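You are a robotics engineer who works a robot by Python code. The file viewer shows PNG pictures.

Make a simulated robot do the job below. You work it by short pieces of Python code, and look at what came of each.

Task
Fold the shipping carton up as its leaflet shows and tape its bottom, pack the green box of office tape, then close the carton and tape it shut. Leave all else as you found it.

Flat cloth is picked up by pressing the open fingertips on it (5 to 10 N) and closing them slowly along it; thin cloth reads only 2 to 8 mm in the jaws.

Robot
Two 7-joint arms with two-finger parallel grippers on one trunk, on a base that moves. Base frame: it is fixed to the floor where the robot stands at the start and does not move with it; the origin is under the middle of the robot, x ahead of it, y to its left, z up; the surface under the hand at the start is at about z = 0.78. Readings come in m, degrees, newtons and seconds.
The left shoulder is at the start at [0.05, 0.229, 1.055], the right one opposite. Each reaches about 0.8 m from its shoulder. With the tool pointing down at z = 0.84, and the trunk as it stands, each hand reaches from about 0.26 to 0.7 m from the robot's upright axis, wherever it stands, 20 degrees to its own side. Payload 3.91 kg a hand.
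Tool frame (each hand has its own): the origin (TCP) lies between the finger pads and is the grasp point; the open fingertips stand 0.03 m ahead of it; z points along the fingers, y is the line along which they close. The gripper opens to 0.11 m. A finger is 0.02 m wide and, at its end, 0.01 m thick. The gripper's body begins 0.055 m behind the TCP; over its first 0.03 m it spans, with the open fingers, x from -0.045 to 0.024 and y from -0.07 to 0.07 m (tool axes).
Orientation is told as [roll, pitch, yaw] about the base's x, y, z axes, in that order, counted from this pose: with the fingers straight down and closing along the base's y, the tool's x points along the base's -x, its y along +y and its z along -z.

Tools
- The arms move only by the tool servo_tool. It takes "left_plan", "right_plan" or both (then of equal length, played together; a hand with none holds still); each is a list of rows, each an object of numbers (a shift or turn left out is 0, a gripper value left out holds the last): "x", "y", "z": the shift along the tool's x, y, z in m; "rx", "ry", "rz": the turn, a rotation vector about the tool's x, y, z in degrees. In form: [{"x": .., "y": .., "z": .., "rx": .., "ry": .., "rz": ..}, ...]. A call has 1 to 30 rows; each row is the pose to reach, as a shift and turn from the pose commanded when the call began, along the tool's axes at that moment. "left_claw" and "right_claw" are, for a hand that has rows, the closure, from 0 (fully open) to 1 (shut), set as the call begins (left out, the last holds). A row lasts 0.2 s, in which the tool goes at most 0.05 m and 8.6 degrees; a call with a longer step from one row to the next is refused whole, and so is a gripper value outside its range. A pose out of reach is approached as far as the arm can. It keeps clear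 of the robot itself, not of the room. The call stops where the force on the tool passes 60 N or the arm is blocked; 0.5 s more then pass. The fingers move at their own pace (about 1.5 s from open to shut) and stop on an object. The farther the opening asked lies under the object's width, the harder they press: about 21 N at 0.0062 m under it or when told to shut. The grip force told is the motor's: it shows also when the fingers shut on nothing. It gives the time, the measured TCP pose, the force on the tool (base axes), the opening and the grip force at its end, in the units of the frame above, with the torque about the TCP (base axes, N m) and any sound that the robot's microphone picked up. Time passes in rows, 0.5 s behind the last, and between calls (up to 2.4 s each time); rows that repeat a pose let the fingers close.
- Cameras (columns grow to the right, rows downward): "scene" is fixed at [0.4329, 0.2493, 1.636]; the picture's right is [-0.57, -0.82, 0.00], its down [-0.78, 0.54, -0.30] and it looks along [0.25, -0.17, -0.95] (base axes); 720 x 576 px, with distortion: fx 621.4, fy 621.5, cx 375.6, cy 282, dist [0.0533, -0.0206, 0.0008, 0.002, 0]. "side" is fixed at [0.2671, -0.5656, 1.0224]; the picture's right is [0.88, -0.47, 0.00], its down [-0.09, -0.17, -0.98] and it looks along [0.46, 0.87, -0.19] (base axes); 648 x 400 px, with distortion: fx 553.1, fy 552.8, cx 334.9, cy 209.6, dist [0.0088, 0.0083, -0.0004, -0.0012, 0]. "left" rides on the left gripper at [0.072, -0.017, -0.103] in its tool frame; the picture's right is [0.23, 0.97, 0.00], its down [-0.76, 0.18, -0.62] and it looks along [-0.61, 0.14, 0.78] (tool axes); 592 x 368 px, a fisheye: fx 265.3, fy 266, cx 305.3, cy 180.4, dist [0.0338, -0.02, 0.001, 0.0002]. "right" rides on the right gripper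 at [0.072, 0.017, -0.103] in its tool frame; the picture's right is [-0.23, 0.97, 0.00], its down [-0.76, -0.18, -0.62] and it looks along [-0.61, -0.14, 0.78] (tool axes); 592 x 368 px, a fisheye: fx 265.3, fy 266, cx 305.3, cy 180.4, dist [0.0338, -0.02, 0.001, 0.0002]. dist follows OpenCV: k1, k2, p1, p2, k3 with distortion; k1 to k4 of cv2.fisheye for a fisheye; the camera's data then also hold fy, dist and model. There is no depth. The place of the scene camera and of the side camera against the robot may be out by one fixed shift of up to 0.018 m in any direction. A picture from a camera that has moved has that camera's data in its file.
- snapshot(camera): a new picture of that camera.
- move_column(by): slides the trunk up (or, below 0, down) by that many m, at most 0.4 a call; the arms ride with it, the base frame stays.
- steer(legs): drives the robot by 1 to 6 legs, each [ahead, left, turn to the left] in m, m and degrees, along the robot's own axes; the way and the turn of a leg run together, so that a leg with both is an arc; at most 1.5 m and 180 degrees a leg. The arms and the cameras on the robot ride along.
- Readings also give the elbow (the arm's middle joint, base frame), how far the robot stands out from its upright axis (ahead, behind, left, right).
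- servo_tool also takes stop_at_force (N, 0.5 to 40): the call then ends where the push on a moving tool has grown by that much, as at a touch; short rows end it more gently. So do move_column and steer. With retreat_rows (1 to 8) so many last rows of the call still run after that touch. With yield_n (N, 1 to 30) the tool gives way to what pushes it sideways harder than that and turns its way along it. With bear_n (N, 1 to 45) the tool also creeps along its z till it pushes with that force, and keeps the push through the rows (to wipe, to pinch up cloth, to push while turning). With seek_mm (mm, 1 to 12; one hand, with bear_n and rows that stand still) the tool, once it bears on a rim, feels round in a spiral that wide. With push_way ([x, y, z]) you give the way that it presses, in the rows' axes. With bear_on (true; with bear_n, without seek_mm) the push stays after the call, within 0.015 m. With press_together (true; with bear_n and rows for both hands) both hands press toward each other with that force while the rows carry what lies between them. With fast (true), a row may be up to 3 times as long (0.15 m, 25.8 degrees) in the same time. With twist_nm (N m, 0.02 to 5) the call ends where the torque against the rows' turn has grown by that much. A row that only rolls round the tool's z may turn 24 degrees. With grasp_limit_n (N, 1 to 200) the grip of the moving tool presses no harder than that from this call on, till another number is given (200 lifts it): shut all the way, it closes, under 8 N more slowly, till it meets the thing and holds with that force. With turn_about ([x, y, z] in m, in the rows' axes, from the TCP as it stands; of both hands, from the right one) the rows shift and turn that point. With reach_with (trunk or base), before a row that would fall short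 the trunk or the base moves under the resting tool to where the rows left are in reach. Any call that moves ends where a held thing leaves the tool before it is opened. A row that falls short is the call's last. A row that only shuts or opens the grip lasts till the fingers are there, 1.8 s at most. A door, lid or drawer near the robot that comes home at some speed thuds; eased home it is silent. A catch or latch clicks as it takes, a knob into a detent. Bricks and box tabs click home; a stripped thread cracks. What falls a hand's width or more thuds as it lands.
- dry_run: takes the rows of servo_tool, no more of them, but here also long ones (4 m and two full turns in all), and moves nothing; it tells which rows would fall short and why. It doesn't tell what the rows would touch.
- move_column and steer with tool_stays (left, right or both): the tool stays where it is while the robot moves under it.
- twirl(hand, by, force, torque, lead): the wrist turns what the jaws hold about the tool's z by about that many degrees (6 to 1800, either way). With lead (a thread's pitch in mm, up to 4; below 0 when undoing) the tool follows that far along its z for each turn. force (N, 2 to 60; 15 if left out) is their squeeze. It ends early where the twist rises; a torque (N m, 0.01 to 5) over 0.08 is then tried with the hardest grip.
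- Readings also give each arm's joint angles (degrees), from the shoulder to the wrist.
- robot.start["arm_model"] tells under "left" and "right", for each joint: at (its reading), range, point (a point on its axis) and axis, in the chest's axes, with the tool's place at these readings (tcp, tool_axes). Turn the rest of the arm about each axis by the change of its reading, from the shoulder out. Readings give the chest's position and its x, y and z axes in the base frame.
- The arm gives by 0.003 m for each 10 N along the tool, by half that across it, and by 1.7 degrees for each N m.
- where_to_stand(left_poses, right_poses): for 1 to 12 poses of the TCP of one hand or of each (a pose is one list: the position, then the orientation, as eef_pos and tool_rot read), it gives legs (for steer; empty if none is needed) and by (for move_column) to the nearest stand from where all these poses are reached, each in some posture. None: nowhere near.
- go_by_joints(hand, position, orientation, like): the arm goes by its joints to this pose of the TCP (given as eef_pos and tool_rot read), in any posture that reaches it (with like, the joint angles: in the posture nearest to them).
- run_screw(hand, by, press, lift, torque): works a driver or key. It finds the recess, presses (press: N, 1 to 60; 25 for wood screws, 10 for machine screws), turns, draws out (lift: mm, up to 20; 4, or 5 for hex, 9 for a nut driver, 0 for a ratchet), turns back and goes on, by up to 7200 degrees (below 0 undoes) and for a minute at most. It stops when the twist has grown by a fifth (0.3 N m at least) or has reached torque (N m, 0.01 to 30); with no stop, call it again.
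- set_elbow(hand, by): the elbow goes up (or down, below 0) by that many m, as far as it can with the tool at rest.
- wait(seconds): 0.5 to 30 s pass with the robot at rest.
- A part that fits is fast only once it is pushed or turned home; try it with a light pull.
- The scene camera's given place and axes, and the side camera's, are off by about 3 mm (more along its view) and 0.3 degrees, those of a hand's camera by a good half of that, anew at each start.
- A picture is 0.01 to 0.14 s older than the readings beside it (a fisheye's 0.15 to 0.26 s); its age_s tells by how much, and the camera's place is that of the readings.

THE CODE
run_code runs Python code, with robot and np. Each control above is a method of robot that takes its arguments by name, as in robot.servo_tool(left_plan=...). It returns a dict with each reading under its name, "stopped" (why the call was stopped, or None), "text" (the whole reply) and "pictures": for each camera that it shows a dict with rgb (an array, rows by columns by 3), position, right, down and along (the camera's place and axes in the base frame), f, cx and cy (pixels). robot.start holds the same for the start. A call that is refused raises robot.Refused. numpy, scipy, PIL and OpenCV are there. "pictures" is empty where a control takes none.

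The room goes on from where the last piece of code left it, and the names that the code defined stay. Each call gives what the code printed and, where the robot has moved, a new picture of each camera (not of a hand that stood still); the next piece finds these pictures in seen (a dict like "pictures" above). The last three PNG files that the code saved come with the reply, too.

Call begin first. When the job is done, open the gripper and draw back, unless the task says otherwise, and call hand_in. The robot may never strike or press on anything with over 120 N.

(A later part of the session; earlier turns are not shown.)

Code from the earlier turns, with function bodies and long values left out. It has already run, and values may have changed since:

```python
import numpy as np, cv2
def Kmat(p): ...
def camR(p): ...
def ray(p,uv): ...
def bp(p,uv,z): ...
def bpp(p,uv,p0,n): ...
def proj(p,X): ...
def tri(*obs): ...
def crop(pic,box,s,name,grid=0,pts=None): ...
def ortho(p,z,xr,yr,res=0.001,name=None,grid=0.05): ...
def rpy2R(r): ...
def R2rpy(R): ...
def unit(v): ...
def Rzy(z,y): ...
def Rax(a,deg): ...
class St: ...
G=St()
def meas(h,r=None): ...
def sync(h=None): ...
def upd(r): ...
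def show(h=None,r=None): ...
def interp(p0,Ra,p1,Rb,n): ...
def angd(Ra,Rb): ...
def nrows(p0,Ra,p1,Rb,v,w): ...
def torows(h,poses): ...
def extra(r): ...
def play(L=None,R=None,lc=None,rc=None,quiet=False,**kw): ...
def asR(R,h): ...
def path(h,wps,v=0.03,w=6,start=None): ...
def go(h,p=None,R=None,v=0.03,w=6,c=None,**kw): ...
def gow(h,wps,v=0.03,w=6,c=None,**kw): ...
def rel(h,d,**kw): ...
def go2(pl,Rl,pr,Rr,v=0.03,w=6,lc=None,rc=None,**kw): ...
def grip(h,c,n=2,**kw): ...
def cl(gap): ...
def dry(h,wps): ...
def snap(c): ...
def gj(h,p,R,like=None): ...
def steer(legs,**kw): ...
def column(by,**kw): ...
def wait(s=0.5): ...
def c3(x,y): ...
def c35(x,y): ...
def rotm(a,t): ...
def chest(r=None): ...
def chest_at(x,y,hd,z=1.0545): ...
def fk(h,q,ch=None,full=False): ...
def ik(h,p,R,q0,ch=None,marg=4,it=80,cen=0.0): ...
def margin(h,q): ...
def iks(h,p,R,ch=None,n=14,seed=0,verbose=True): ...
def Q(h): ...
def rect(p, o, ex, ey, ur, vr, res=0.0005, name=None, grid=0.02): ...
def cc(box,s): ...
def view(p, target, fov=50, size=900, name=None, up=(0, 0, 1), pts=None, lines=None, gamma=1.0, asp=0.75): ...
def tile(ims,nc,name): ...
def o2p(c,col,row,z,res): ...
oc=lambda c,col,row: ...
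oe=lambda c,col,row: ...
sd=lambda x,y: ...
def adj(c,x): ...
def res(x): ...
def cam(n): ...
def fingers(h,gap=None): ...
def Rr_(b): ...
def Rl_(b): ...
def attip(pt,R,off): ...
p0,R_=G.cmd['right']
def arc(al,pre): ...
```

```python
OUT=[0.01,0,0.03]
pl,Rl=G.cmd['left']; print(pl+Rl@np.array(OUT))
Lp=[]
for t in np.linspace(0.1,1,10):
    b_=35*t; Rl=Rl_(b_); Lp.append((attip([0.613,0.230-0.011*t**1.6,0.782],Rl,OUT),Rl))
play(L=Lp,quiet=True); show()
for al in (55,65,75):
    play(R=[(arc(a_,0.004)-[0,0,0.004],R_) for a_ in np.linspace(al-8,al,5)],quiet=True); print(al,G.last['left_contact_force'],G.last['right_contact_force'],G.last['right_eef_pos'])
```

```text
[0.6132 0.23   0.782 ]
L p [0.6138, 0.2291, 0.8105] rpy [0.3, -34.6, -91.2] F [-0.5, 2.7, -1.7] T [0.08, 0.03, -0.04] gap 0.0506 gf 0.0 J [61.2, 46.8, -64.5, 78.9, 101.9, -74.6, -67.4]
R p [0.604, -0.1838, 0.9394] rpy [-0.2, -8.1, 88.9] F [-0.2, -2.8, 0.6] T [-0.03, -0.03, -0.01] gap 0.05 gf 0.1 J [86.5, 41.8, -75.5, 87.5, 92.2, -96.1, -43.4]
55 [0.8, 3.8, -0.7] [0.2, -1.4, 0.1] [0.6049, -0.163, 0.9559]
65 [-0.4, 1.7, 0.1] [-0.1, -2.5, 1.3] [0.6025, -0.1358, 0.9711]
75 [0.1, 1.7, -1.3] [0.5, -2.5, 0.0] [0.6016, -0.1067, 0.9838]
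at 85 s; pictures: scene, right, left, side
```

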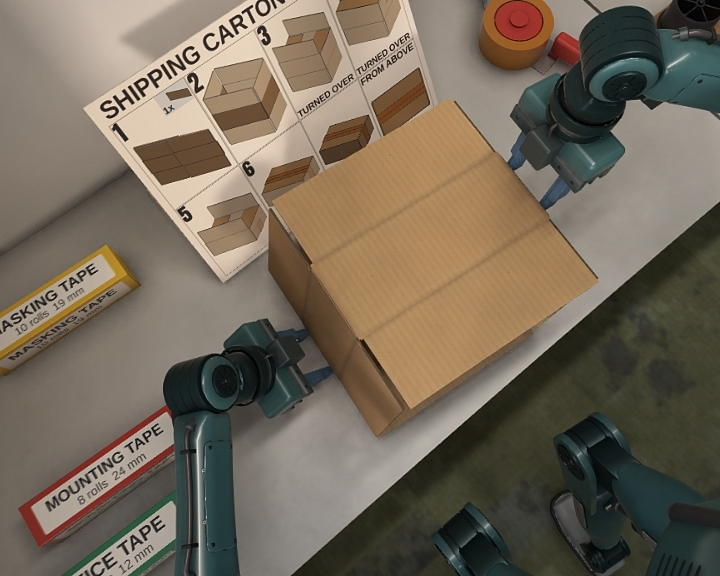

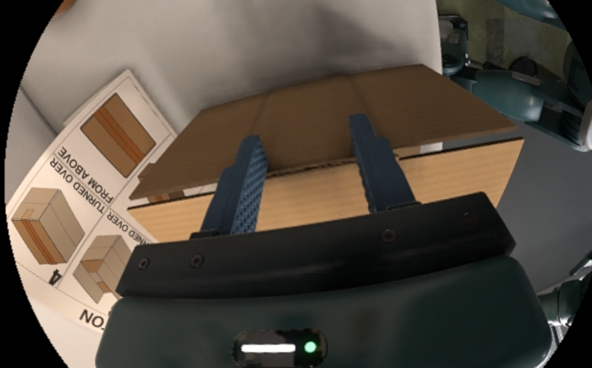

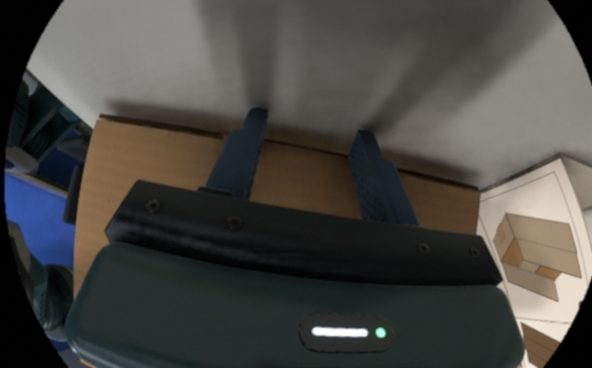

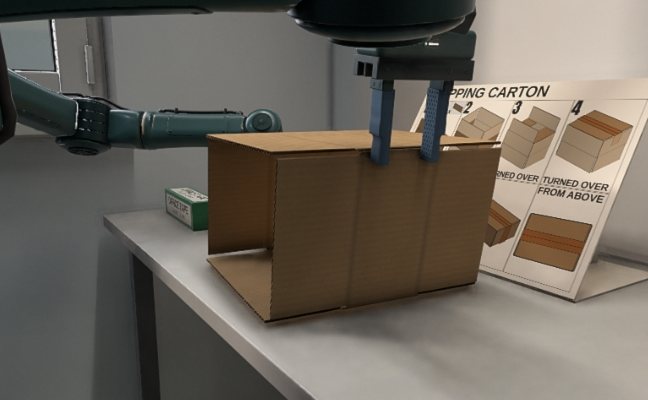

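```python
for al in (85,93,100):
    play(R=[(arc(a_,0.004)-[0,0,0.004],R_) for a_ in np.linspace(al-6,al,5)],quiet=True); wait(0.5); print(al,G.last['left_contact_force'],G.last['right_contact_force'],G.last['right_eef_pos'])
A1=cam('side');A1s=cam('scene')
for al in (92,84,76):
    play(R=[(arc(a_,0.004)-[0,0,0.004],R_) for a_ in np.linspace(al+6,al,5)],quiet=True); wait(0.5); print(al,G.last['left_contact_force'],G.last['right_contact_force'],G.last['right_eef_pos'])
A2=cam('side')
tile([rect(c,[0.468,0,0],[0,-1,0],[0,0,1],(-0.30,0.15),(0.76,1.02),0.0008,grid=0.05) for c in (A1,A2)],2,'a.png')
```

```text
85 [-0.4, 1.1, -0.5] [-0.7, -1.0, -0.4] [0.6036, -0.0755, 0.9897]
93 [0.1, 1.5, -0.6] [0.4, -1.6, 1.1] [0.6035, -0.0504, 0.9906]
  !! right off by [ 0.001  -0.007   0.0039] 0.9
100 [0.6, 13.1, -0.8] [-0.8, -16.7, 6.0] [0.6043, -0.0342, 0.9899]
92 [-0.3, 0.0, -0.8] [0.5, -1.5, 0.3] [0.6039, -0.0517, 0.9894]
84 [0.2, 1.0, -0.6] [-0.8, -2.0, 0.0] [0.6018, -0.0783, 0.9888]
76 [-0.7, 0.0, -0.3] [-0.8, 0.0, -0.1] [0.6038, -0.1041, 0.9849]
at 97 s; pictures: scene, right, side, a.png
```

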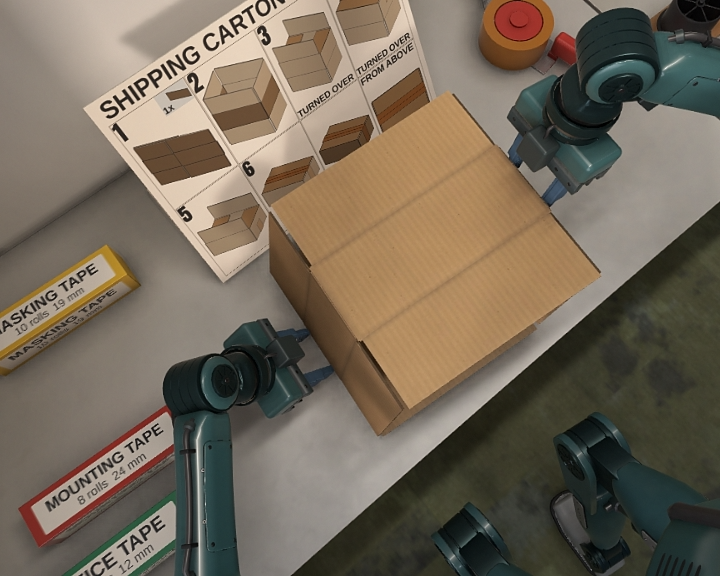

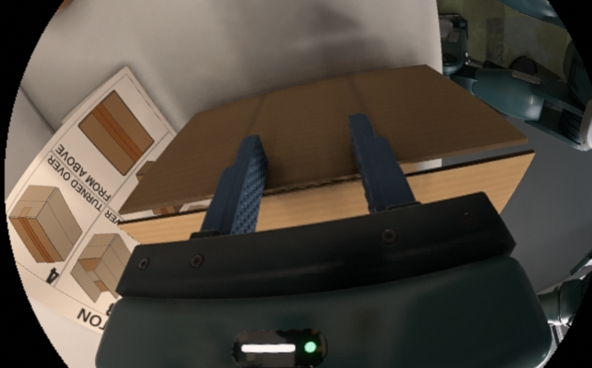

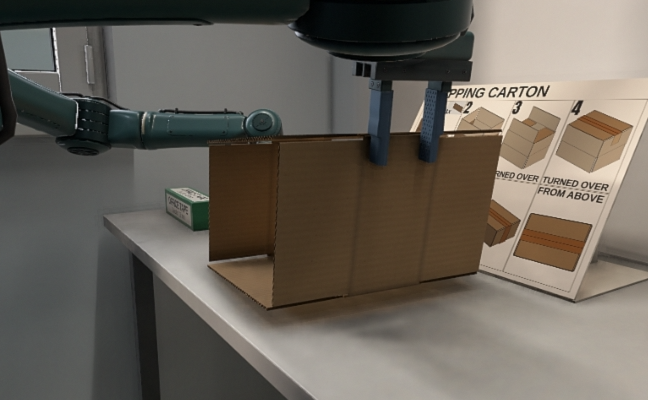

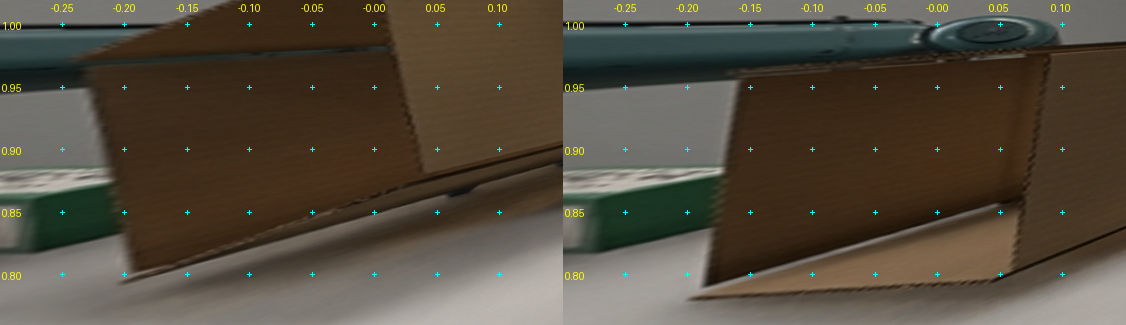

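```python
ims=[]
for al in (68,60,52):
    play(R=[(arc(a_,0.004)-[0,0,0.004],R_) for a_ in np.linspace(al+6,al,5)],quiet=True); wait(1); print(al,G.last['left_contact_force'],G.last['right_contact_force'],G.last['right_eef_pos'])
    ims.append(rect(cam('side'),[0.468,0,0],[0,-1,0],[0,0,1],(-0.30,0.25),(0.76,1.02),0.0008,grid=0.05))
tile(ims,2,'a.png')
```

```text
68 [0.4, -0.1, 0.3] [1.3, -0.7, 0.2] [0.6037, -0.1263, 0.9773]
60 [0.4, 0.3, 0.1] [-0.3, 0.0, -0.6] [0.6041, -0.1509, 0.9659]
52 [-0.5, 0.8, 0.4] [-0.5, -1.9, 0.3] [0.6042, -0.1706, 0.9515]
at 104 s; pictures: scene, right, side, a.png
```

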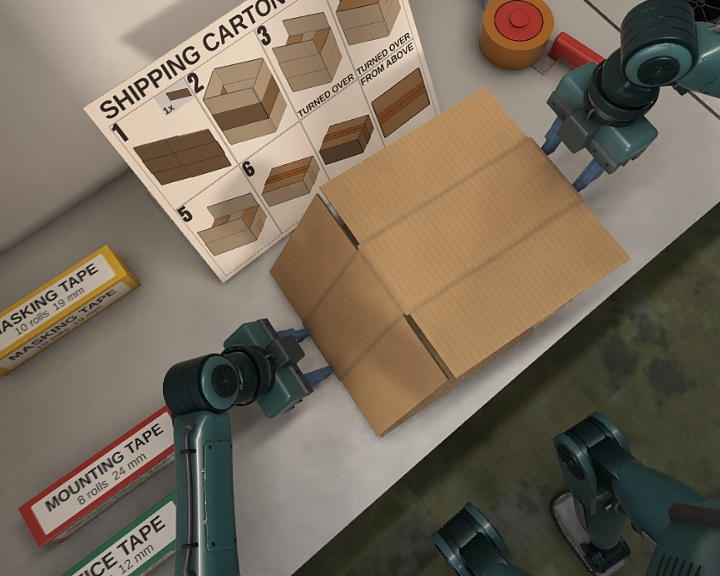

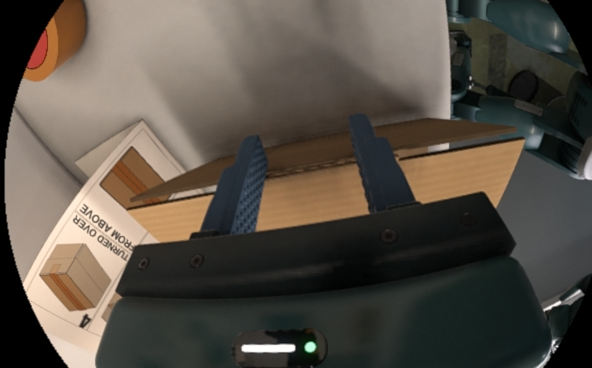

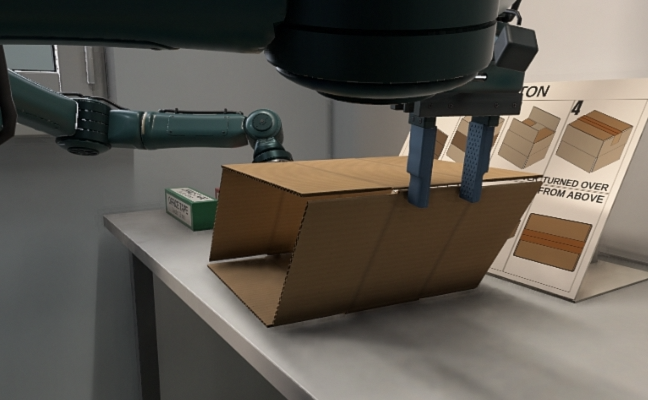

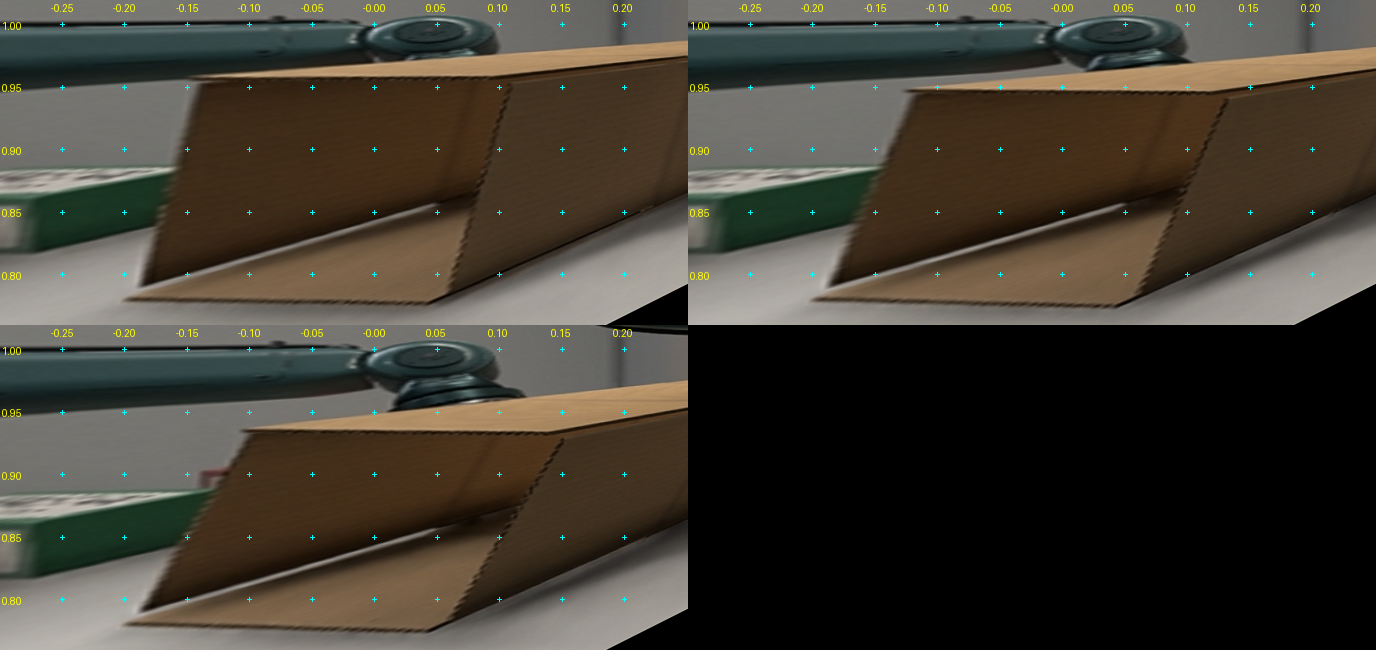

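```python
ims=[]
for al in (44,36,28,20):
    play(R=[(arc(a_,0.002)-[0,0,0.004],R_) for a_ in np.linspace(al+6,al,5)],quiet=True); wait(0.5); print(al,G.last['left_contact_force'],G.last['right_contact_force'],G.last['right_eef_pos'])
    ims.append(rect(cam('side'),[0.468,0,0],[0,-1,0],[0,0,1],(-0.30,0.25),(0.76,1.02),0.0008,grid=0.05))
tile(ims,2,'a.png')
```

```text
44 [0.5, -0.1, -0.2] [-1.0, -0.7, 0.6] [0.604, -0.1893, 0.9339]
36 [-0.7, -0.7, -0.1] [0.4, -0.7, -0.7] [0.6042, -0.207, 0.9156]
28 [0.3, 0.9, -0.2] [0.2, 0.1, 0.4] [0.6027, -0.2207, 0.8946]
20 [-1.0, -0.6, 0.1] [-0.7, 0.2, 0.0] [0.6027, -0.2293, 0.8717]
at 111 s; pictures: scene, right, side, a.png
```

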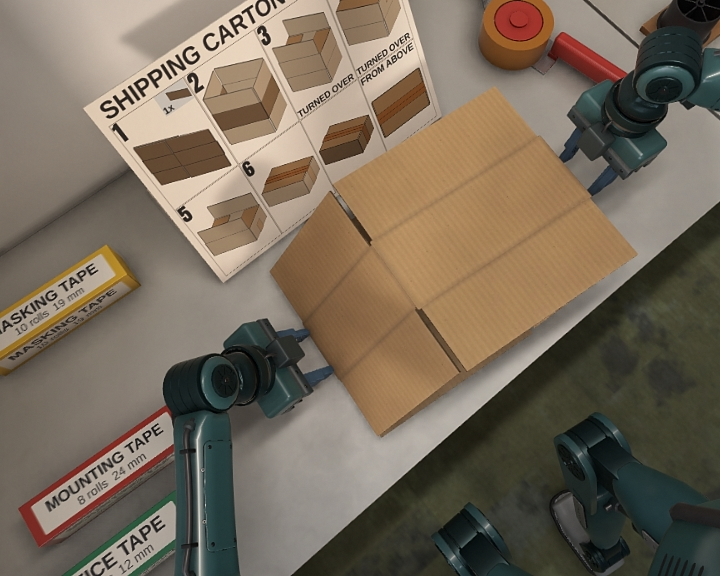

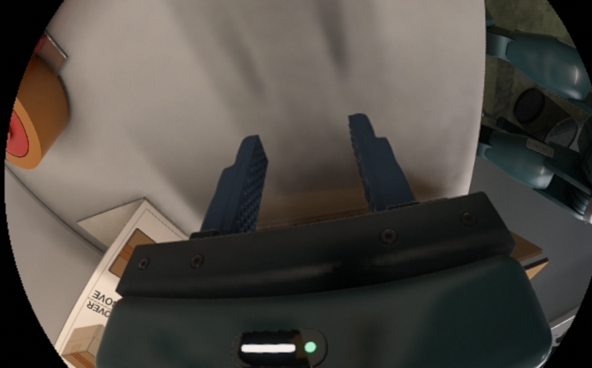

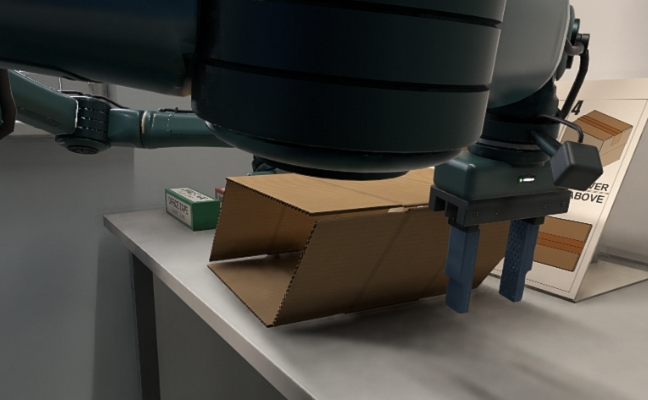

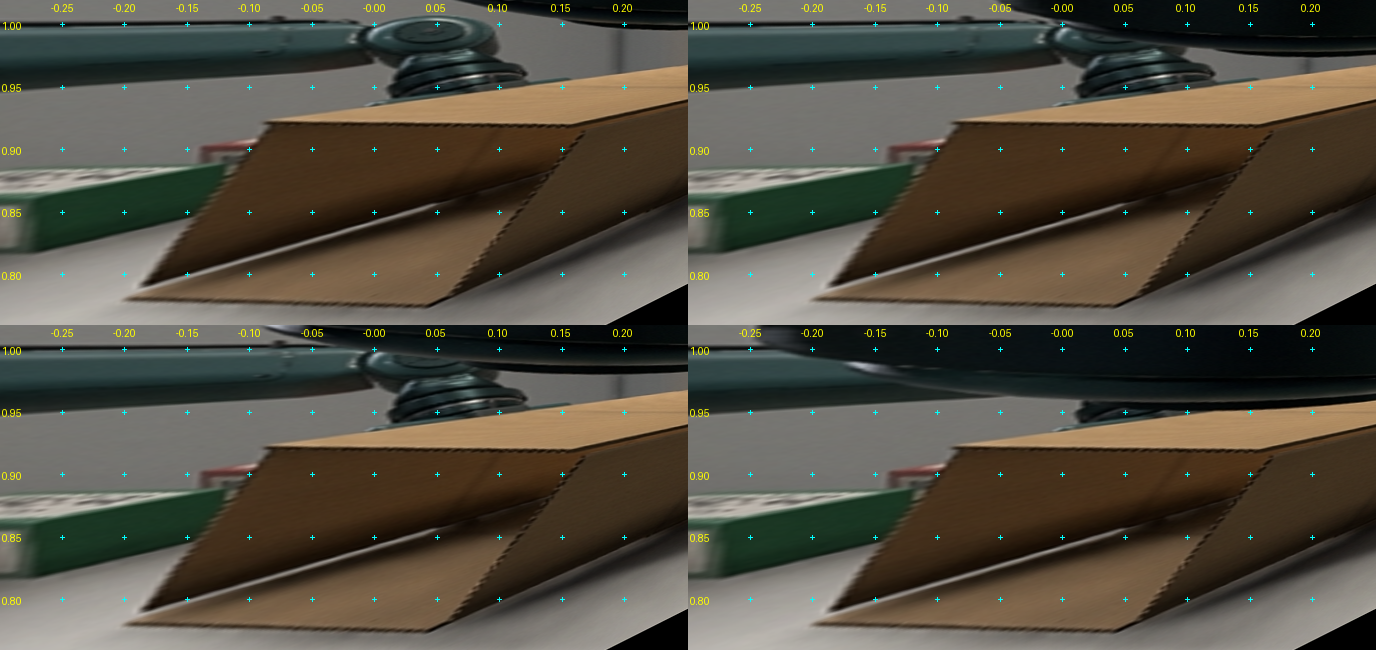

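```python
go2(G.cmd['left'][0]+[0,0.03,0.03],None,G.cmd['right'][0]+[0,-0.04,0.01],None,v=0.015,quiet=True)
go2([0.58,0.28,0.98],Rl_(15),[0.58,-0.28,1.0],Rr_(5),quiet=True)
go2([0.52,0.26,1.02],[0,-25,0],[0.52,-0.24,1.02],[0,-25,0],quiet=True)
steer([[-0.22,-0.04,0]])
show()
sc=cam('scene');sd_=cam('side')
view(sc,[0.6,0.0,0.86],42,1000,'a.png',up=(1,0,0)); view(sd_,[0.55,0.0,0.86],42,1000,'b.png');
```

```text
None [-0.1338, -0.0219, -0.3] [-0.1312, -0.0187, 1.0823]
L p [0.2996, 0.2205, 1.019] rpy [0.4, -25.3, 0.0] F [0.0, -0.5, -0.4] T [0.01, -0.02, -0.04] gap 0.0502 gf 0.1 J [83.8, 59.3, -60.0, 124.7, 78.2, -101.0, 60.5]
R p [0.3015, -0.2783, 1.0207] rpy [0.2, -25.2, 0.0] F [0.6, 0.0, 0.2] T [0.05, 0.01, -0.01] gap 0.05 gf 0.0 J [88.4, 63.6, -65.1, 123.5, 80.8, -96.6, 56.6]
at 120 s; pictures: scene, right, left, side, a.png, b.png
```

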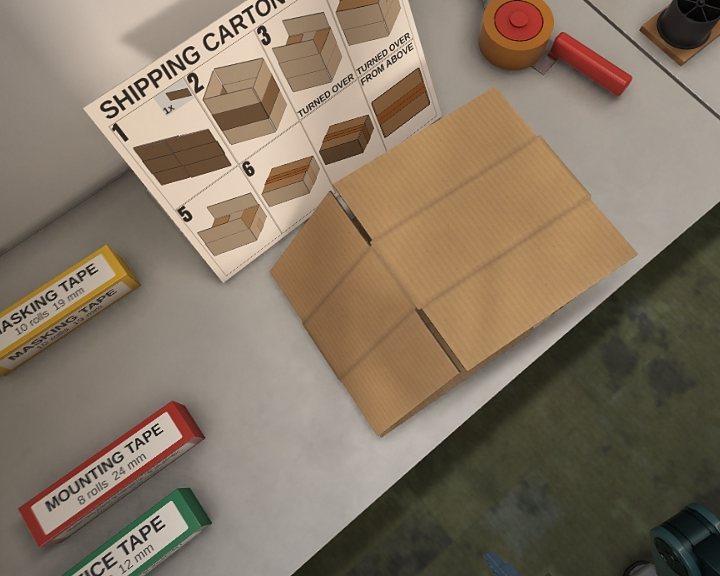

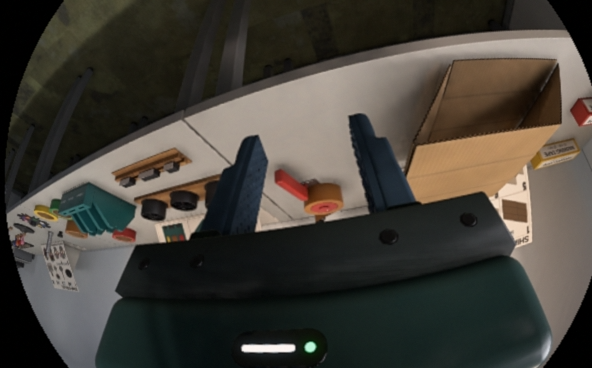

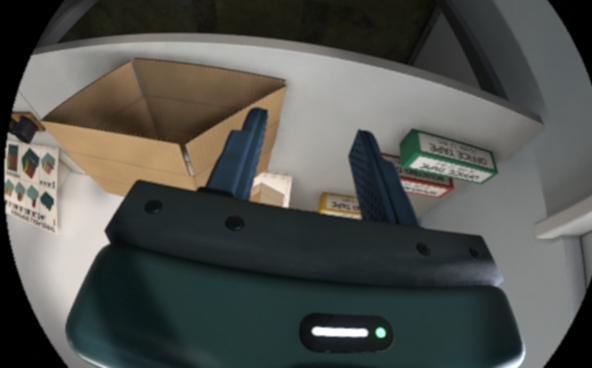

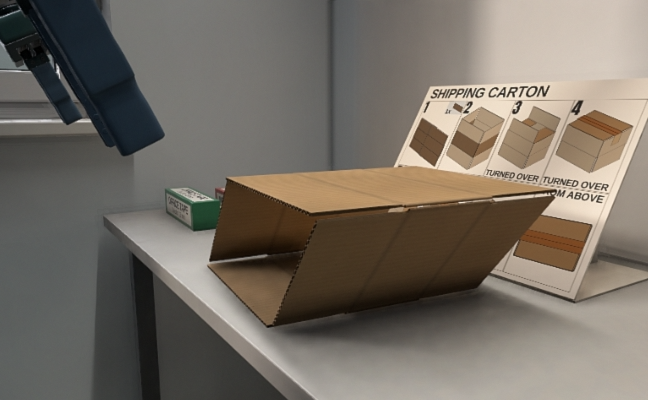

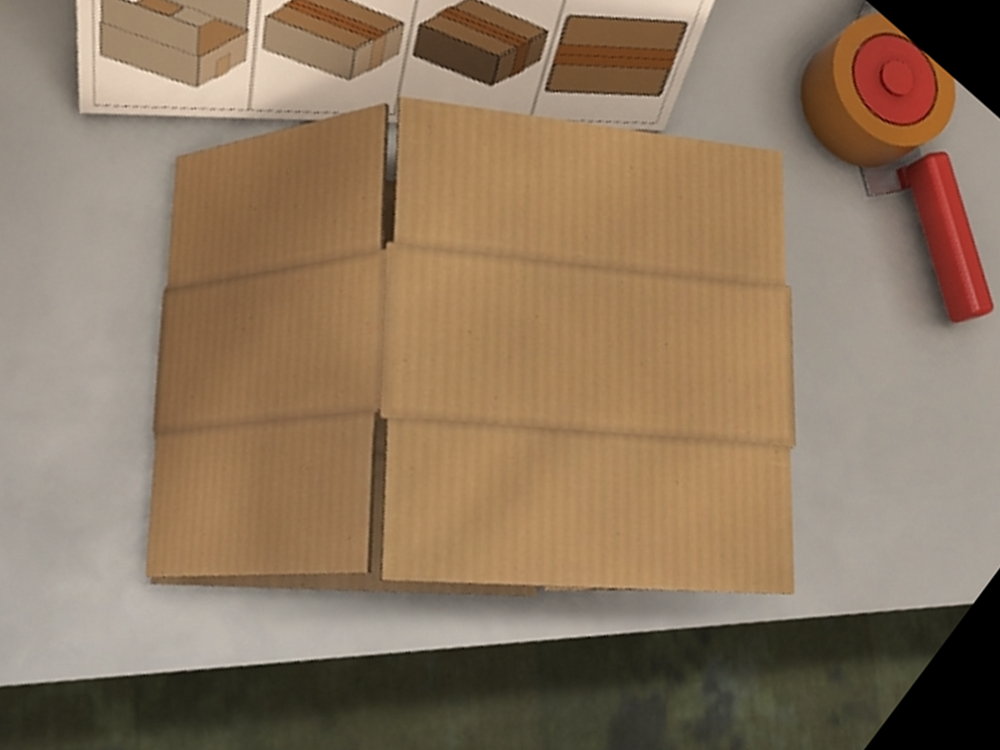

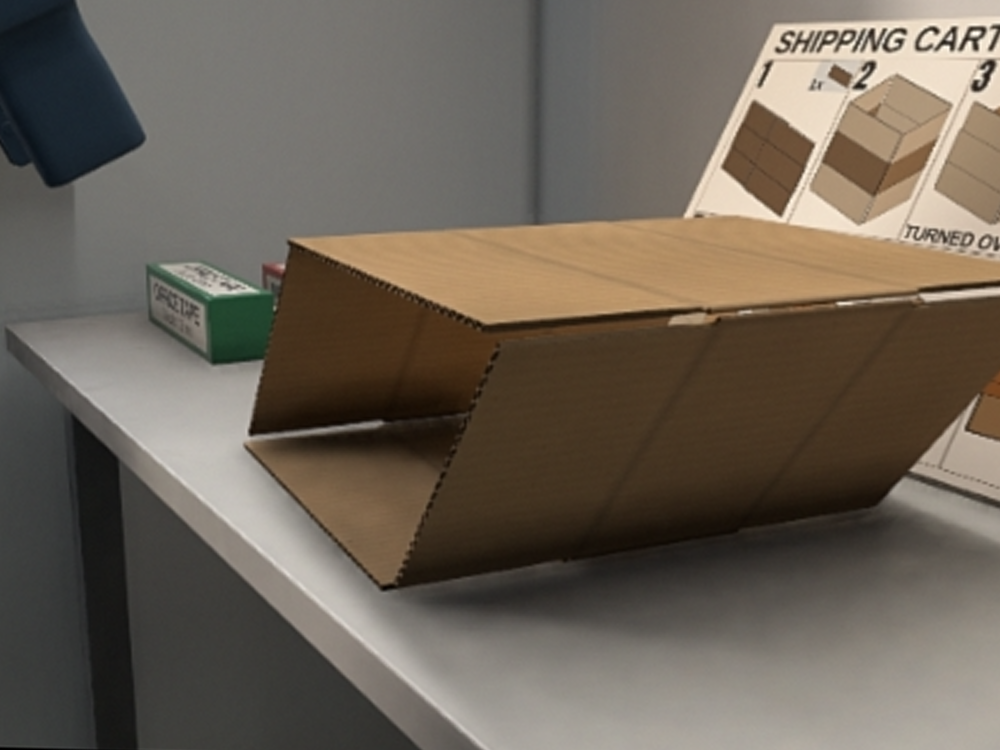

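```python
va=view(sc,[0.6,0.0,0.86],42,1000,None,up=(1,0,0)); vb=view(sd_,[0.55,0.0,0.86],42,1000,None)
print('bottom long flap near-left',tri((va,(152,582)),(vb,(246,444))))
print('left short flap low',tri((va,(148,576)),(vb,(251,433))))
print('top long near-left',tri((va,(383,579)),(vb,(288,241))))
print('top long near-right',tri((va,(793,593)),(vb,(484,325))))
print('top long far-left',tri((va,(400,97)),(vb,(727,216))))
print('right short low',tri((va,(545,589)),(vb,(400,586))))
print('far right top',bp(va,(781,152),0.917),'far-left low',bp(va,(177,157),0.787))
Lc=snap('left'); Rc=snap('right')
ims=[rect(c,[0.468,0,0],[0,-1,0],[0,0,1],(-0.25,0.22),(0.76,0.96),0.0007,grid=0.05) for c in (Lc,Rc,sd_)]
tile(ims,2,'a.png')
```

```text
bottom long flap near-left (array([0.4709, 0.2027, 0.7802]), [0.0003, 0.0003])
left short flap low (array([0.4747, 0.2055, 0.7862]), [0.0001, 0.0001])
top long near-left (array([0.468 , 0.0869, 0.9226]), [0.0, 0.0])
top long near-right (array([ 0.4632, -0.1656,  0.9228]), [0.0003, 0.0003])
top long far-left (array([0.7485, 0.0833, 0.9233]), [0.0022, 0.0022])
right short low (array([ 0.4707, -0.0571,  0.7813]), [0.0006, 0.0006])
far right top [ 0.7487 -0.1749  0.917 ] far-left low [0.7495 0.2016 0.787 ]
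at 120 s; pictures: a.png
```

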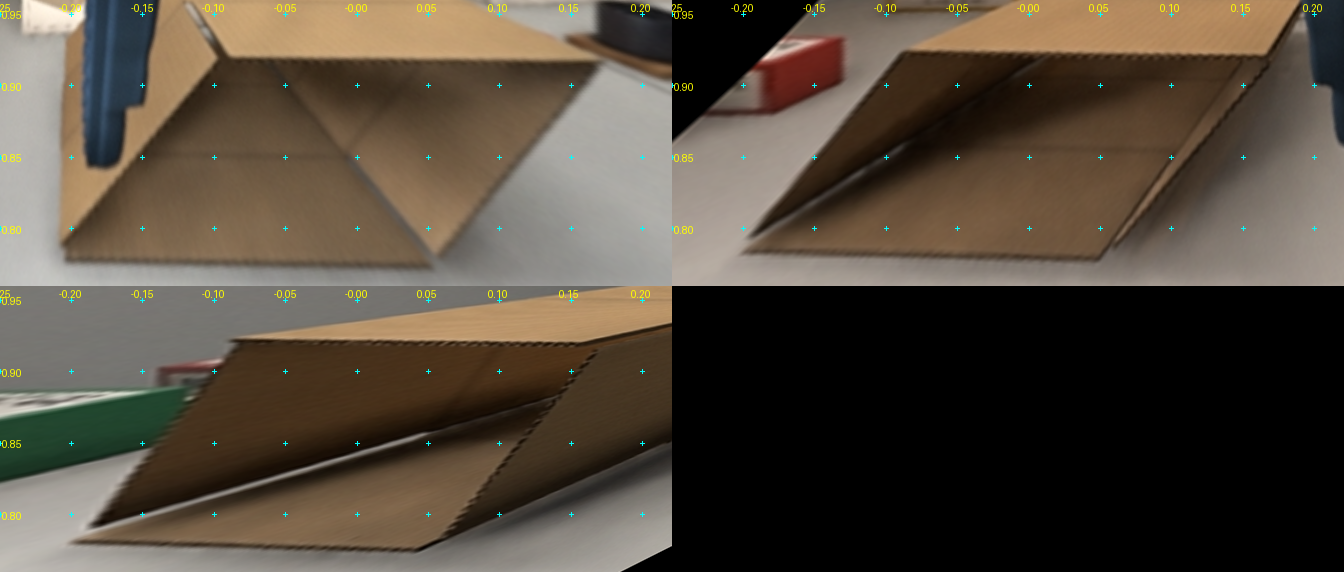

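```python
CL,CW,CH=0.260,0.180,0.1415
def cframe(yaw,phi): return Rax([0,0,1],yaw)@Rax([0,1,0],phi)   # columns a,l,k
def hands(c,Rc,al,back=0.0,dl=8,ta=-0.1135):
    a,l,k=Rc.T; s_,c_=np.sin(np.radians(al)),np.cos(np.radians(al)); e=-c_*l+s_*k; m=s_*l+c_*k
    z=np.cos(np.radians(dl))*a-np.sin(np.radians(dl))*e; R=Rzy(z,m)
    return [(np.array(c)+sg*CL/2*l+ta*a-back*z,R) for sg in (1,-1)]
def simpath(h,poses,ch,q=None,step=1,lab=''):
    q=Q(h) if q is None else q
    for i,(p,R) in enumerate(poses):
        q,e,a_=ik(h,np.array(p),R,q,ch,cen=6,it=40)
        if i%step==0 or e>0.002: print(lab,h[0],i,np.round(p,3),q.round(0),'m%.0f'%margin(h,q),'ERR %.3f %.1f'%(e,a_) if e>0.002 else '',fk(h,q,ch,True)[2][3].round(2))
    return q
c0=np.array([0.6085,0.0185,0.851]); Rc0=cframe(-1,0)
seq1=[hands(c0,Rc0,50.8,0.09),hands(c0,Rc0,50.8),hands([0.609,0.04,0.877],Rc0,90),hands([0.55,0.0,0.95],cframe(0,20),90),hands([0.50,-0.02,0.97],cframe(0,45),90)]
seq2=[hands([0.60,-0.02,0.97],cframe(0,45),90),hands([0.52,-0.02,0.945],cframe(0,90),90)]
seq3=[hands([0.62,-0.02,0.945],cframe(0,90),90),hands([0.60,-0.05,0.925],cframe(30,90),90),hands([0.60,-0.05,0.925],cframe(30,90),130)]
for j,h in enumerate(('left','right')):
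    q=simpath(h,[s[j] for s in seq1],chest_at(-0.131,-0.019,0,1.06))
    q=simpath(h,[s[j] for s in seq2],chest_at(-0.031,-0.019,0,1.15),q)
    q=simpath(h,[s[j] for s in seq3],chest_at(0.15,-0.019,0,1.20),q)
Hp=hands(c0,Rc0,50.8,0.09)
dry('left',[Hp[0],seq1[1][0],seq1[2][0]]);dry('right',[Hp[1],seq1[1][1],seq1[2][1]]);
```

```text
l 0 [0.408 0.144 0.861] [ 59.  44. -89. 116. -25. -77.  58.] m28  [0.12 0.41 0.94]
 l 1 [0.497 0.15  0.851] [ 58.  37. -82.  96. -24. -62.  57.] m48  [0.14 0.38 0.93]
 l 2 [0.498 0.172 0.877] [ 50.  41. -66. 100. -18. -52.  83.] m44  [0.11 0.4  0.91]
 l 3 [0.443 0.13  0.989] [ 71.  39. -64. 114.  25. -82.  65.] m30  [0.16 0.39 0.99]
 l 4 [0.42 0.11 1.05] [ 96.  33. -72. 100.  65. -94.  61.] m21  [0.19 0.36 1.1 ]
 l 0 [0.52 0.11 1.05] [ 91.  37. -82. 105.  59. -84.  68.] m31  [0.28 0.38 1.16]
 l 1 [0.52  0.11  1.058] [ 101.   19.  -92.   61.  104. -103.   43.] m12  [0.31 0.29 1.21]
 l 0 [0.62  0.11  1.058] [100.  31. -96.  90. 106. -94.  58.] m21  [0.47 0.35 1.25]
 l 1 [0.535 0.063 1.038] [100.  33. -97. 110. 105. -84. 106.] m31  [0.47 0.36 1.24]
 l 2 [0.535 0.063 1.038] [102.  36. -98. 114. 103. -78. 147.] m25  [0.46 0.37 1.25]
 r 0 [ 0.403 -0.116  0.861] [ 41.  34. -70. 114. -31. -67. 121.] m30  [ 0.1  -0.41  0.86]
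 r 1 [ 0.493 -0.109  0.851] [ 42.  24. -60.  94. -30. -52. 116.] m47  [ 0.12 -0.36  0.85]
 r 2 [ 0.493 -0.088  0.877] [ 52.  22. -69.  93. -23. -66.  80.] m45  [ 0.16 -0.34  0.88]
 r 3 [ 0.443 -0.13   0.989] [ 67.  30. -59. 112.  19. -88.  61.] m27  [ 0.18 -0.39  0.96]
 r 4 [ 0.42 -0.15  1.05] [ 92.  32. -66. 100.  62. -98.  60.] m17  [ 0.19 -0.4   1.08]
 r 0 [ 0.52 -0.15  1.05] [ 88.  37. -78. 105.  57. -86.  67.] m29  [ 0.28 -0.42  1.15]
 r 1 [ 0.52  -0.15   1.058] [ 101.   20.  -90.   61.  103. -103.   43.] m12  [ 0.31 -0.33  1.2 ]
 r 0 [ 0.62  -0.15   1.058] [100.  32. -96.  90. 105. -94.  58.] m21  [ 0.47 -0.39  1.25]
 r 1 [ 0.665 -0.163  1.038] [ 99.  27. -99.  78. 101. -94.  21.] m21  [ 0.48 -0.37  1.24]
 r 2 [ 0.665 -0.163  1.038] [ 100.   27. -100.   82.   97.  -93.  -16.] m22  [ 0.48 -0.37  1.25]
every row is in reach
every row is in reach
at 120 s; pictures: scene, side
```

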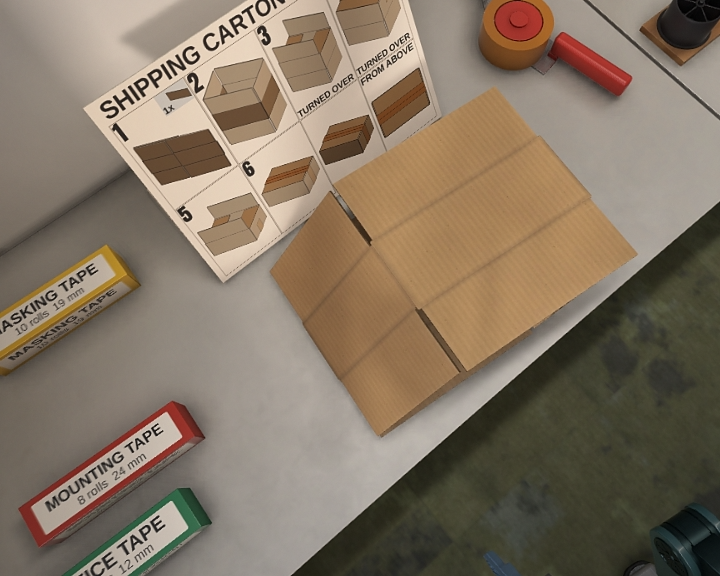

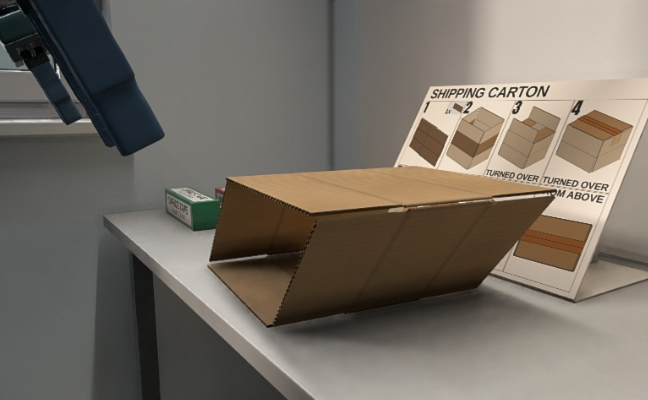

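```python
go2(*Hp[0],*Hp[1],lc=cl(0.04),rc=cl(0.04))
print(G.last['left_elbow'],G.last['right_elbow'],G.last['chest position'])
```

```text
L p [0.4094, 0.1433, 0.8627] rpy [80.5, -50.2, -78.6] F [0.2, 0.5, -0.4] T [-0.06, 0.0, -0.01] gap 0.0404 gf 0.0 J [62.2, 42.6, -96.6, 113.0, -26.2, -78.8, 64.1]
R p [0.4024, -0.1159, 0.8586] rpy [80.5, -50.1, -78.7] F [0.9, -0.5, -0.5] T [0.0, -0.01, 0.02] gap 0.04 gf 0.0 J [45.2, 35.0, -77.8, 111.1, -32.8, -68.4, 128.3]
[0.1325, 0.4032, 0.9652] [0.1061, -0.4116, 0.8957] [-0.1314, -0.0181, 1.0815]
at 123 s; pictures: scene, right, left, side
```

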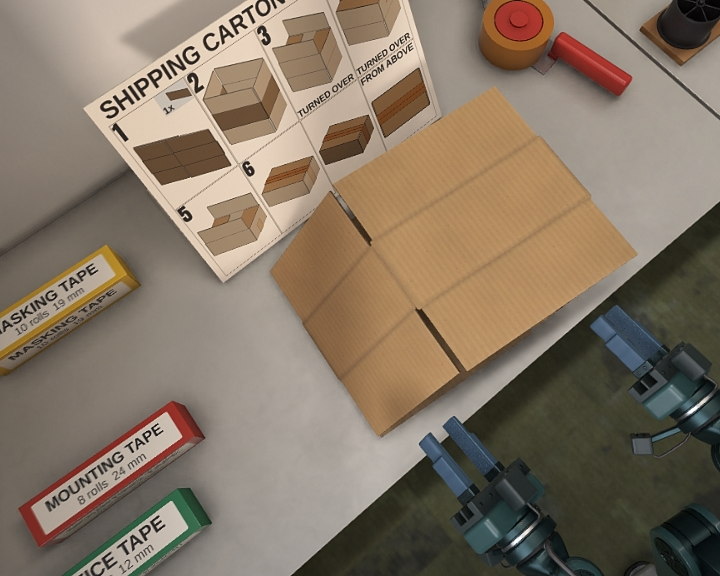

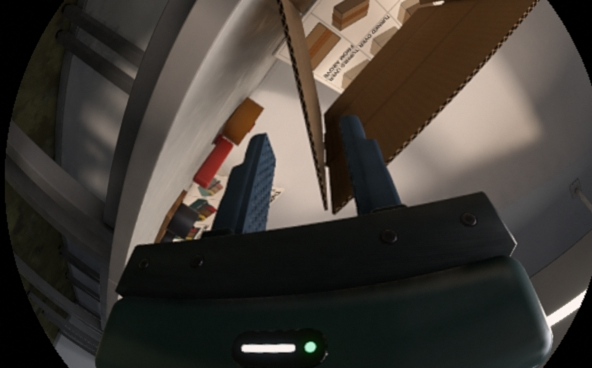

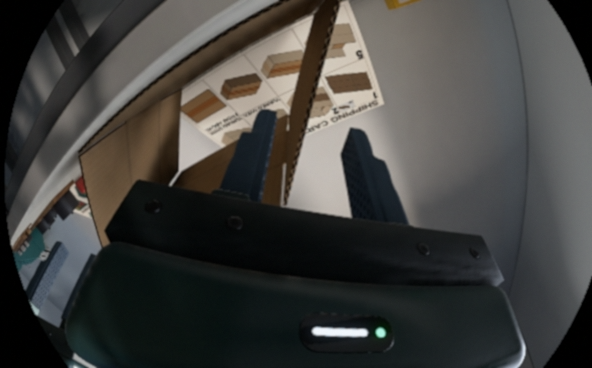

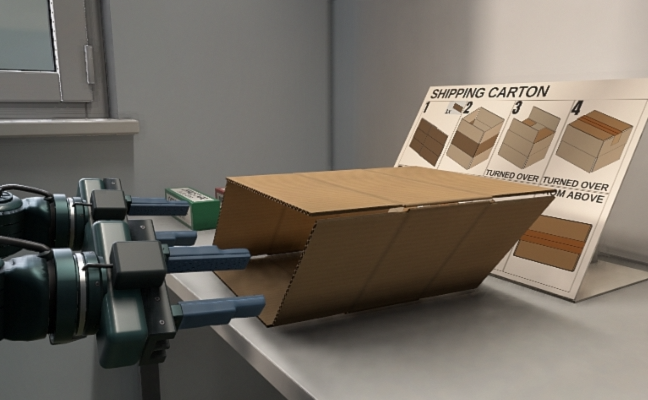

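```python
Lc=snap('left'); Rc=snap('right')
for h,c,uvs,x0 in (('left',Lc,[(287,200),(310,110),(333,20)],0.4735),('right',Rc,[(325,208),(303,100),(281,10)],0.468)):
    p,R=G.cmd[h]; X=bpp(c,uvs,[x0,0,0],[1,0,0]); print(h,X,(X-p)@R)
Hg=hands(c0,Rc0,50.8)
go2(*Hg[0],*Hg[1],v=0.012,stop_at_force=4)
```

```text
left [[0.4735 0.1034 0.9144]
 [0.4735 0.1526 0.8553]
 [0.4735 0.192  0.8071]] [[-0.0752  0.0033  0.0562]
 [ 0.0011  0.0041  0.0661]
 [ 0.0628  0.0041  0.0741]]
right [[ 0.468  -0.1686  0.9168]
 [ 0.468  -0.1078  0.8462]
 [ 0.468  -0.0684  0.798 ]] [[-0.0845 -0.0046  0.0542]
 [ 0.0079 -0.0021  0.0661]
 [ 0.0697 -0.002   0.0741]]
L p [0.4982, 0.1513, 0.8492] rpy [80.5, -50.2, -78.6] F [0.1, 0.2, 0.2] T [0.0, 0.0, 0.03] gap 0.0404 gf 0.1 J [65.7, 35.9, -96.0, 92.3, -23.5, -64.9, 68.5]
R p [0.4925, -0.1102, 0.8504] rpy [80.4, -50.1, -78.7] F [-0.9, 0.2, -0.9] T [-0.02, -0.01, 0.02] gap 0.04 gf 0.1 J [51.0, 27.3, -75.9, 90.3, -30.2, -55.8, 131.3]
at 128 s; pictures: scene, right, left, side
```

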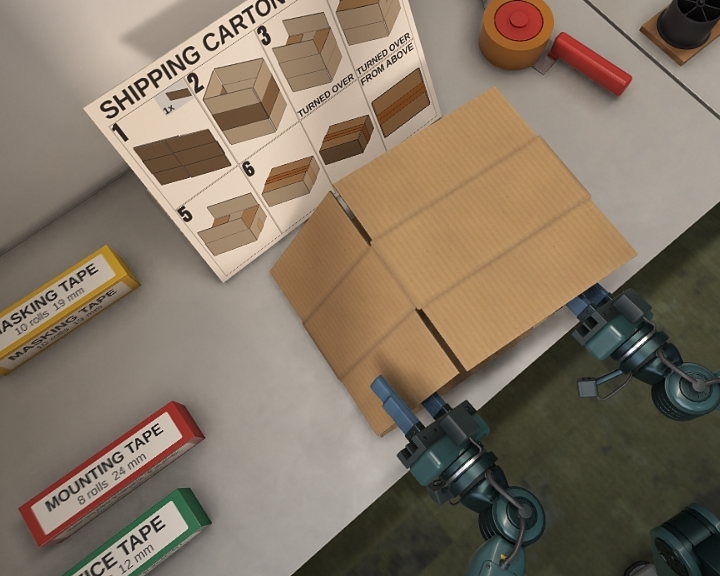

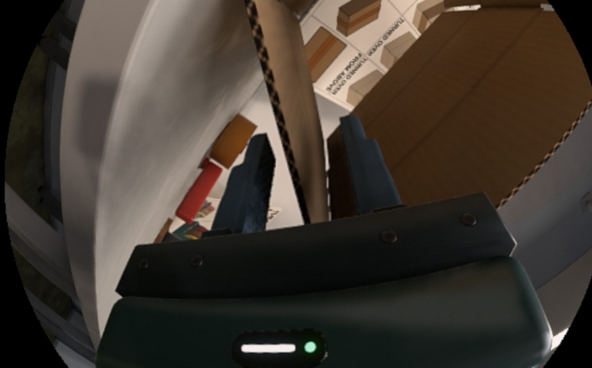

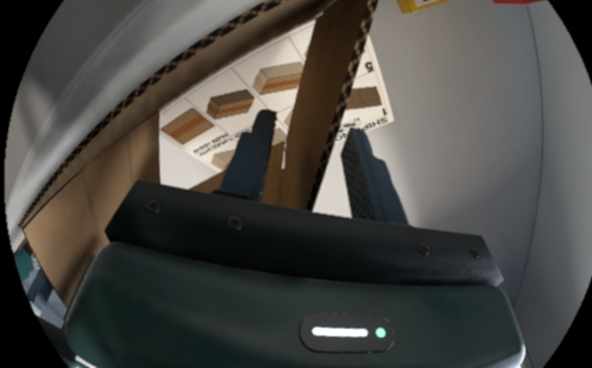

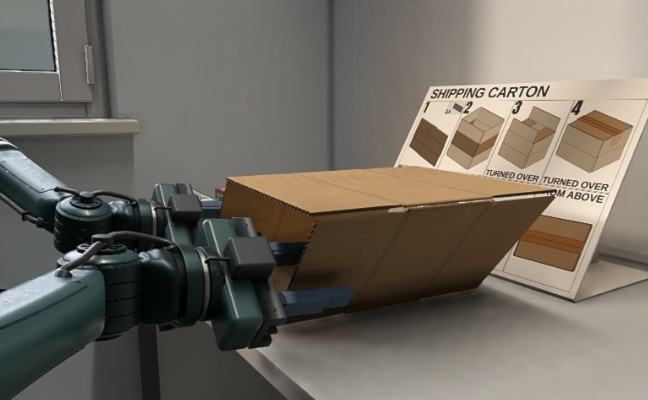

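```python
CL=0.264
c0=c0+[0,0.0005,0.0005]
Hg=hands(c0,Rc0,50.8)
go2(*Hg[0],*Hg[1],quiet=True)
play([Hg[0]]*5,[Hg[1]]*5,1.0,1.0)
def cpath(keys,v=0.02,w=5):
    # keys: (centre,yaw,phi,alpha)
    Lp=[];Rp=[]
    for A,B in zip(keys[:-1],keys[1:]):
        n=int(np.ceil(max((np.linalg.norm(np.array(B[0])-A[0])+0.003*abs(B[1]-A[1])+0.002*abs(B[2]-A[2]))/v,(abs(B[1]-A[1])+abs(B[2]-A[2])+abs(B[3]-A[3]))/w,1)))
        for t in np.arange(1,n+1)/n:
            x=[(1-t)*np.array(a_,float)+t*np.array(b_,float) for a_,b_ in zip(A,B)]
            H=hands(x[0],cframe(x[1],x[2]),x[3]); Lp.append(H[0]); Rp.append(H[1])
    return Lp,Rp
def con(al,dz=0.0): return c0+[0,0.09*(np.cos(np.radians(50.8))-np.cos(np.radians(al))),0.09*(np.sin(np.radians(al))-np.sin(np.radians(50.8)))+dz]
keys=[(c0,-1,0,50.8),(con(55,0.004),-1,0,55),(con(70,0.008),-1,0,70),(con(90,0.012),-1,0,90)]
play(*cpath(keys,w=4));
```

```text
L p [0.4982, 0.1541, 0.8488] rpy [80.7, -50.0, -78.6] F [0.5, 0.0, 0.5] T [0.06, -0.02, 0.0] gap 0.003 gf 21.2 J [65.6, 36.4, -95.9, 92.6, -23.7, -64.8, 68.5]
R p [0.4924, -0.1115, 0.8516] rpy [80.5, -50.1, -78.8] F [0.3, -0.7, 0.4] T [0.07, 0.0, 0.0] gap 0.003 gf 21.0 J [51.1, 27.5, -75.8, 90.5, -30.0, -55.7, 131.3]
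L p [0.4986, 0.2108, 0.8837] rpy [0.5, -81.9, -1.3] F [0.1, -0.2, -0.8] T [0.12, 0.16, 0.01] gap 0.003 gf 20.9 J [60.0, 48.6, -82.1, 98.7, -21.0, -49.6, 98.2]
R p [0.4943, -0.0534, 0.8837] rpy [0.5, -82.1, -1.7] F [-0.6, 0.8, 0.0] T [0.09, 0.0, -0.02] gap 0.003 gf 21.6 J [63.6, 17.7, -86.9, 87.3, -18.7, -70.4, 93.8]
at 133 s; pictures: scene, right, left, side
```

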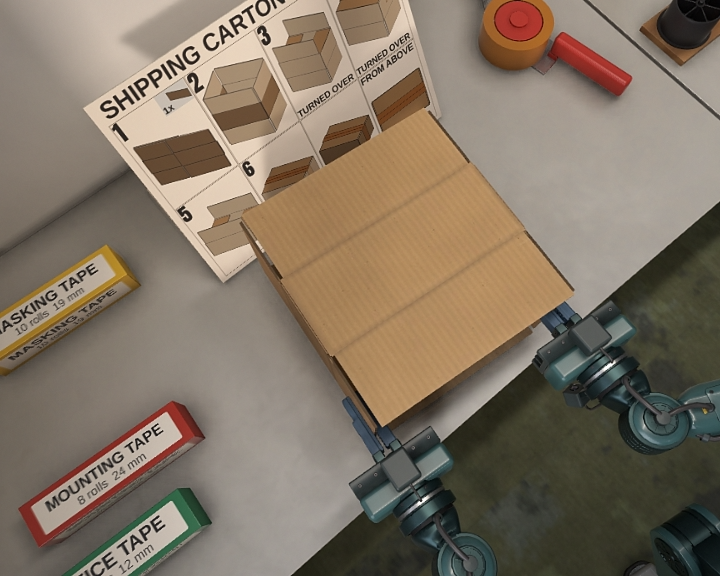

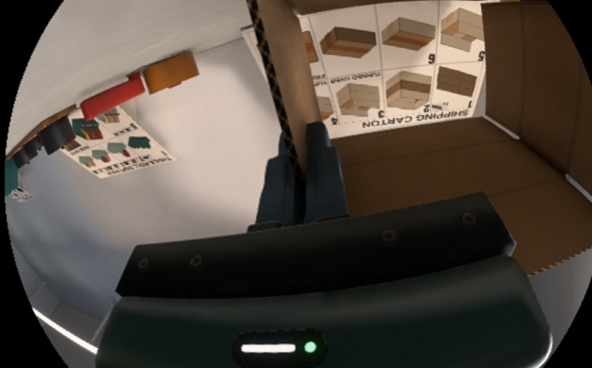

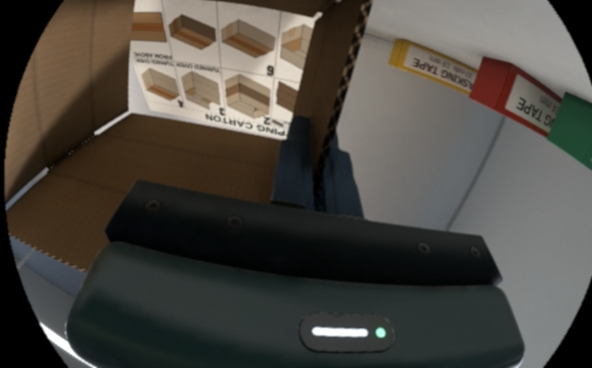

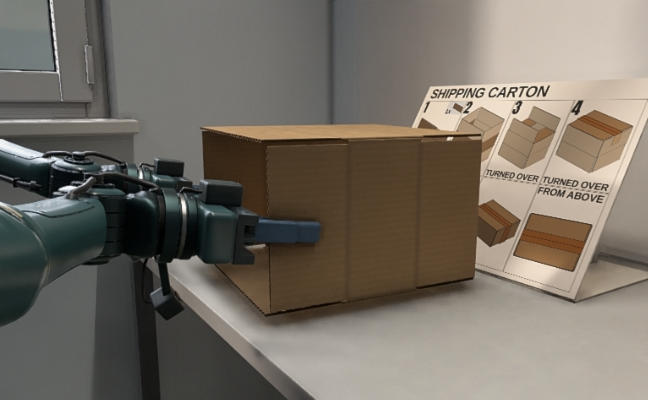

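```python
keys=[(con(90,0.012),-1,0,90),([0.58,0.05,0.93],0,5,90),([0.55,0.0,0.96],0,20,90),([0.50,-0.02,0.975],0,45,90)]
play(*cpath(keys,w=4)); print(G.last['chest position'])
```

```text
L p [0.4208, 0.1112, 1.0532] rpy [-0.3, -36.8, 0.0] F [-1.0, -1.9, -1.6] T [-0.03, 0.23, -0.14] gap 0.003 gf 21.3 J [92.4, 34.2, -70.7, 101.5, 62.3, -93.8, 61.8]
R p [0.4205, -0.1533, 1.0562] rpy [0.1, -36.9, 0.1] F [0.4, 1.3, 0.0] T [0.15, -0.12, 0.03] gap 0.003 gf 21.2 J [87.8, 32.5, -64.1, 101.1, 58.7, -97.4, 58.5]
[-0.1325, -0.017, 1.0833]
at 137 s; pictures: scene, right, left, side
```

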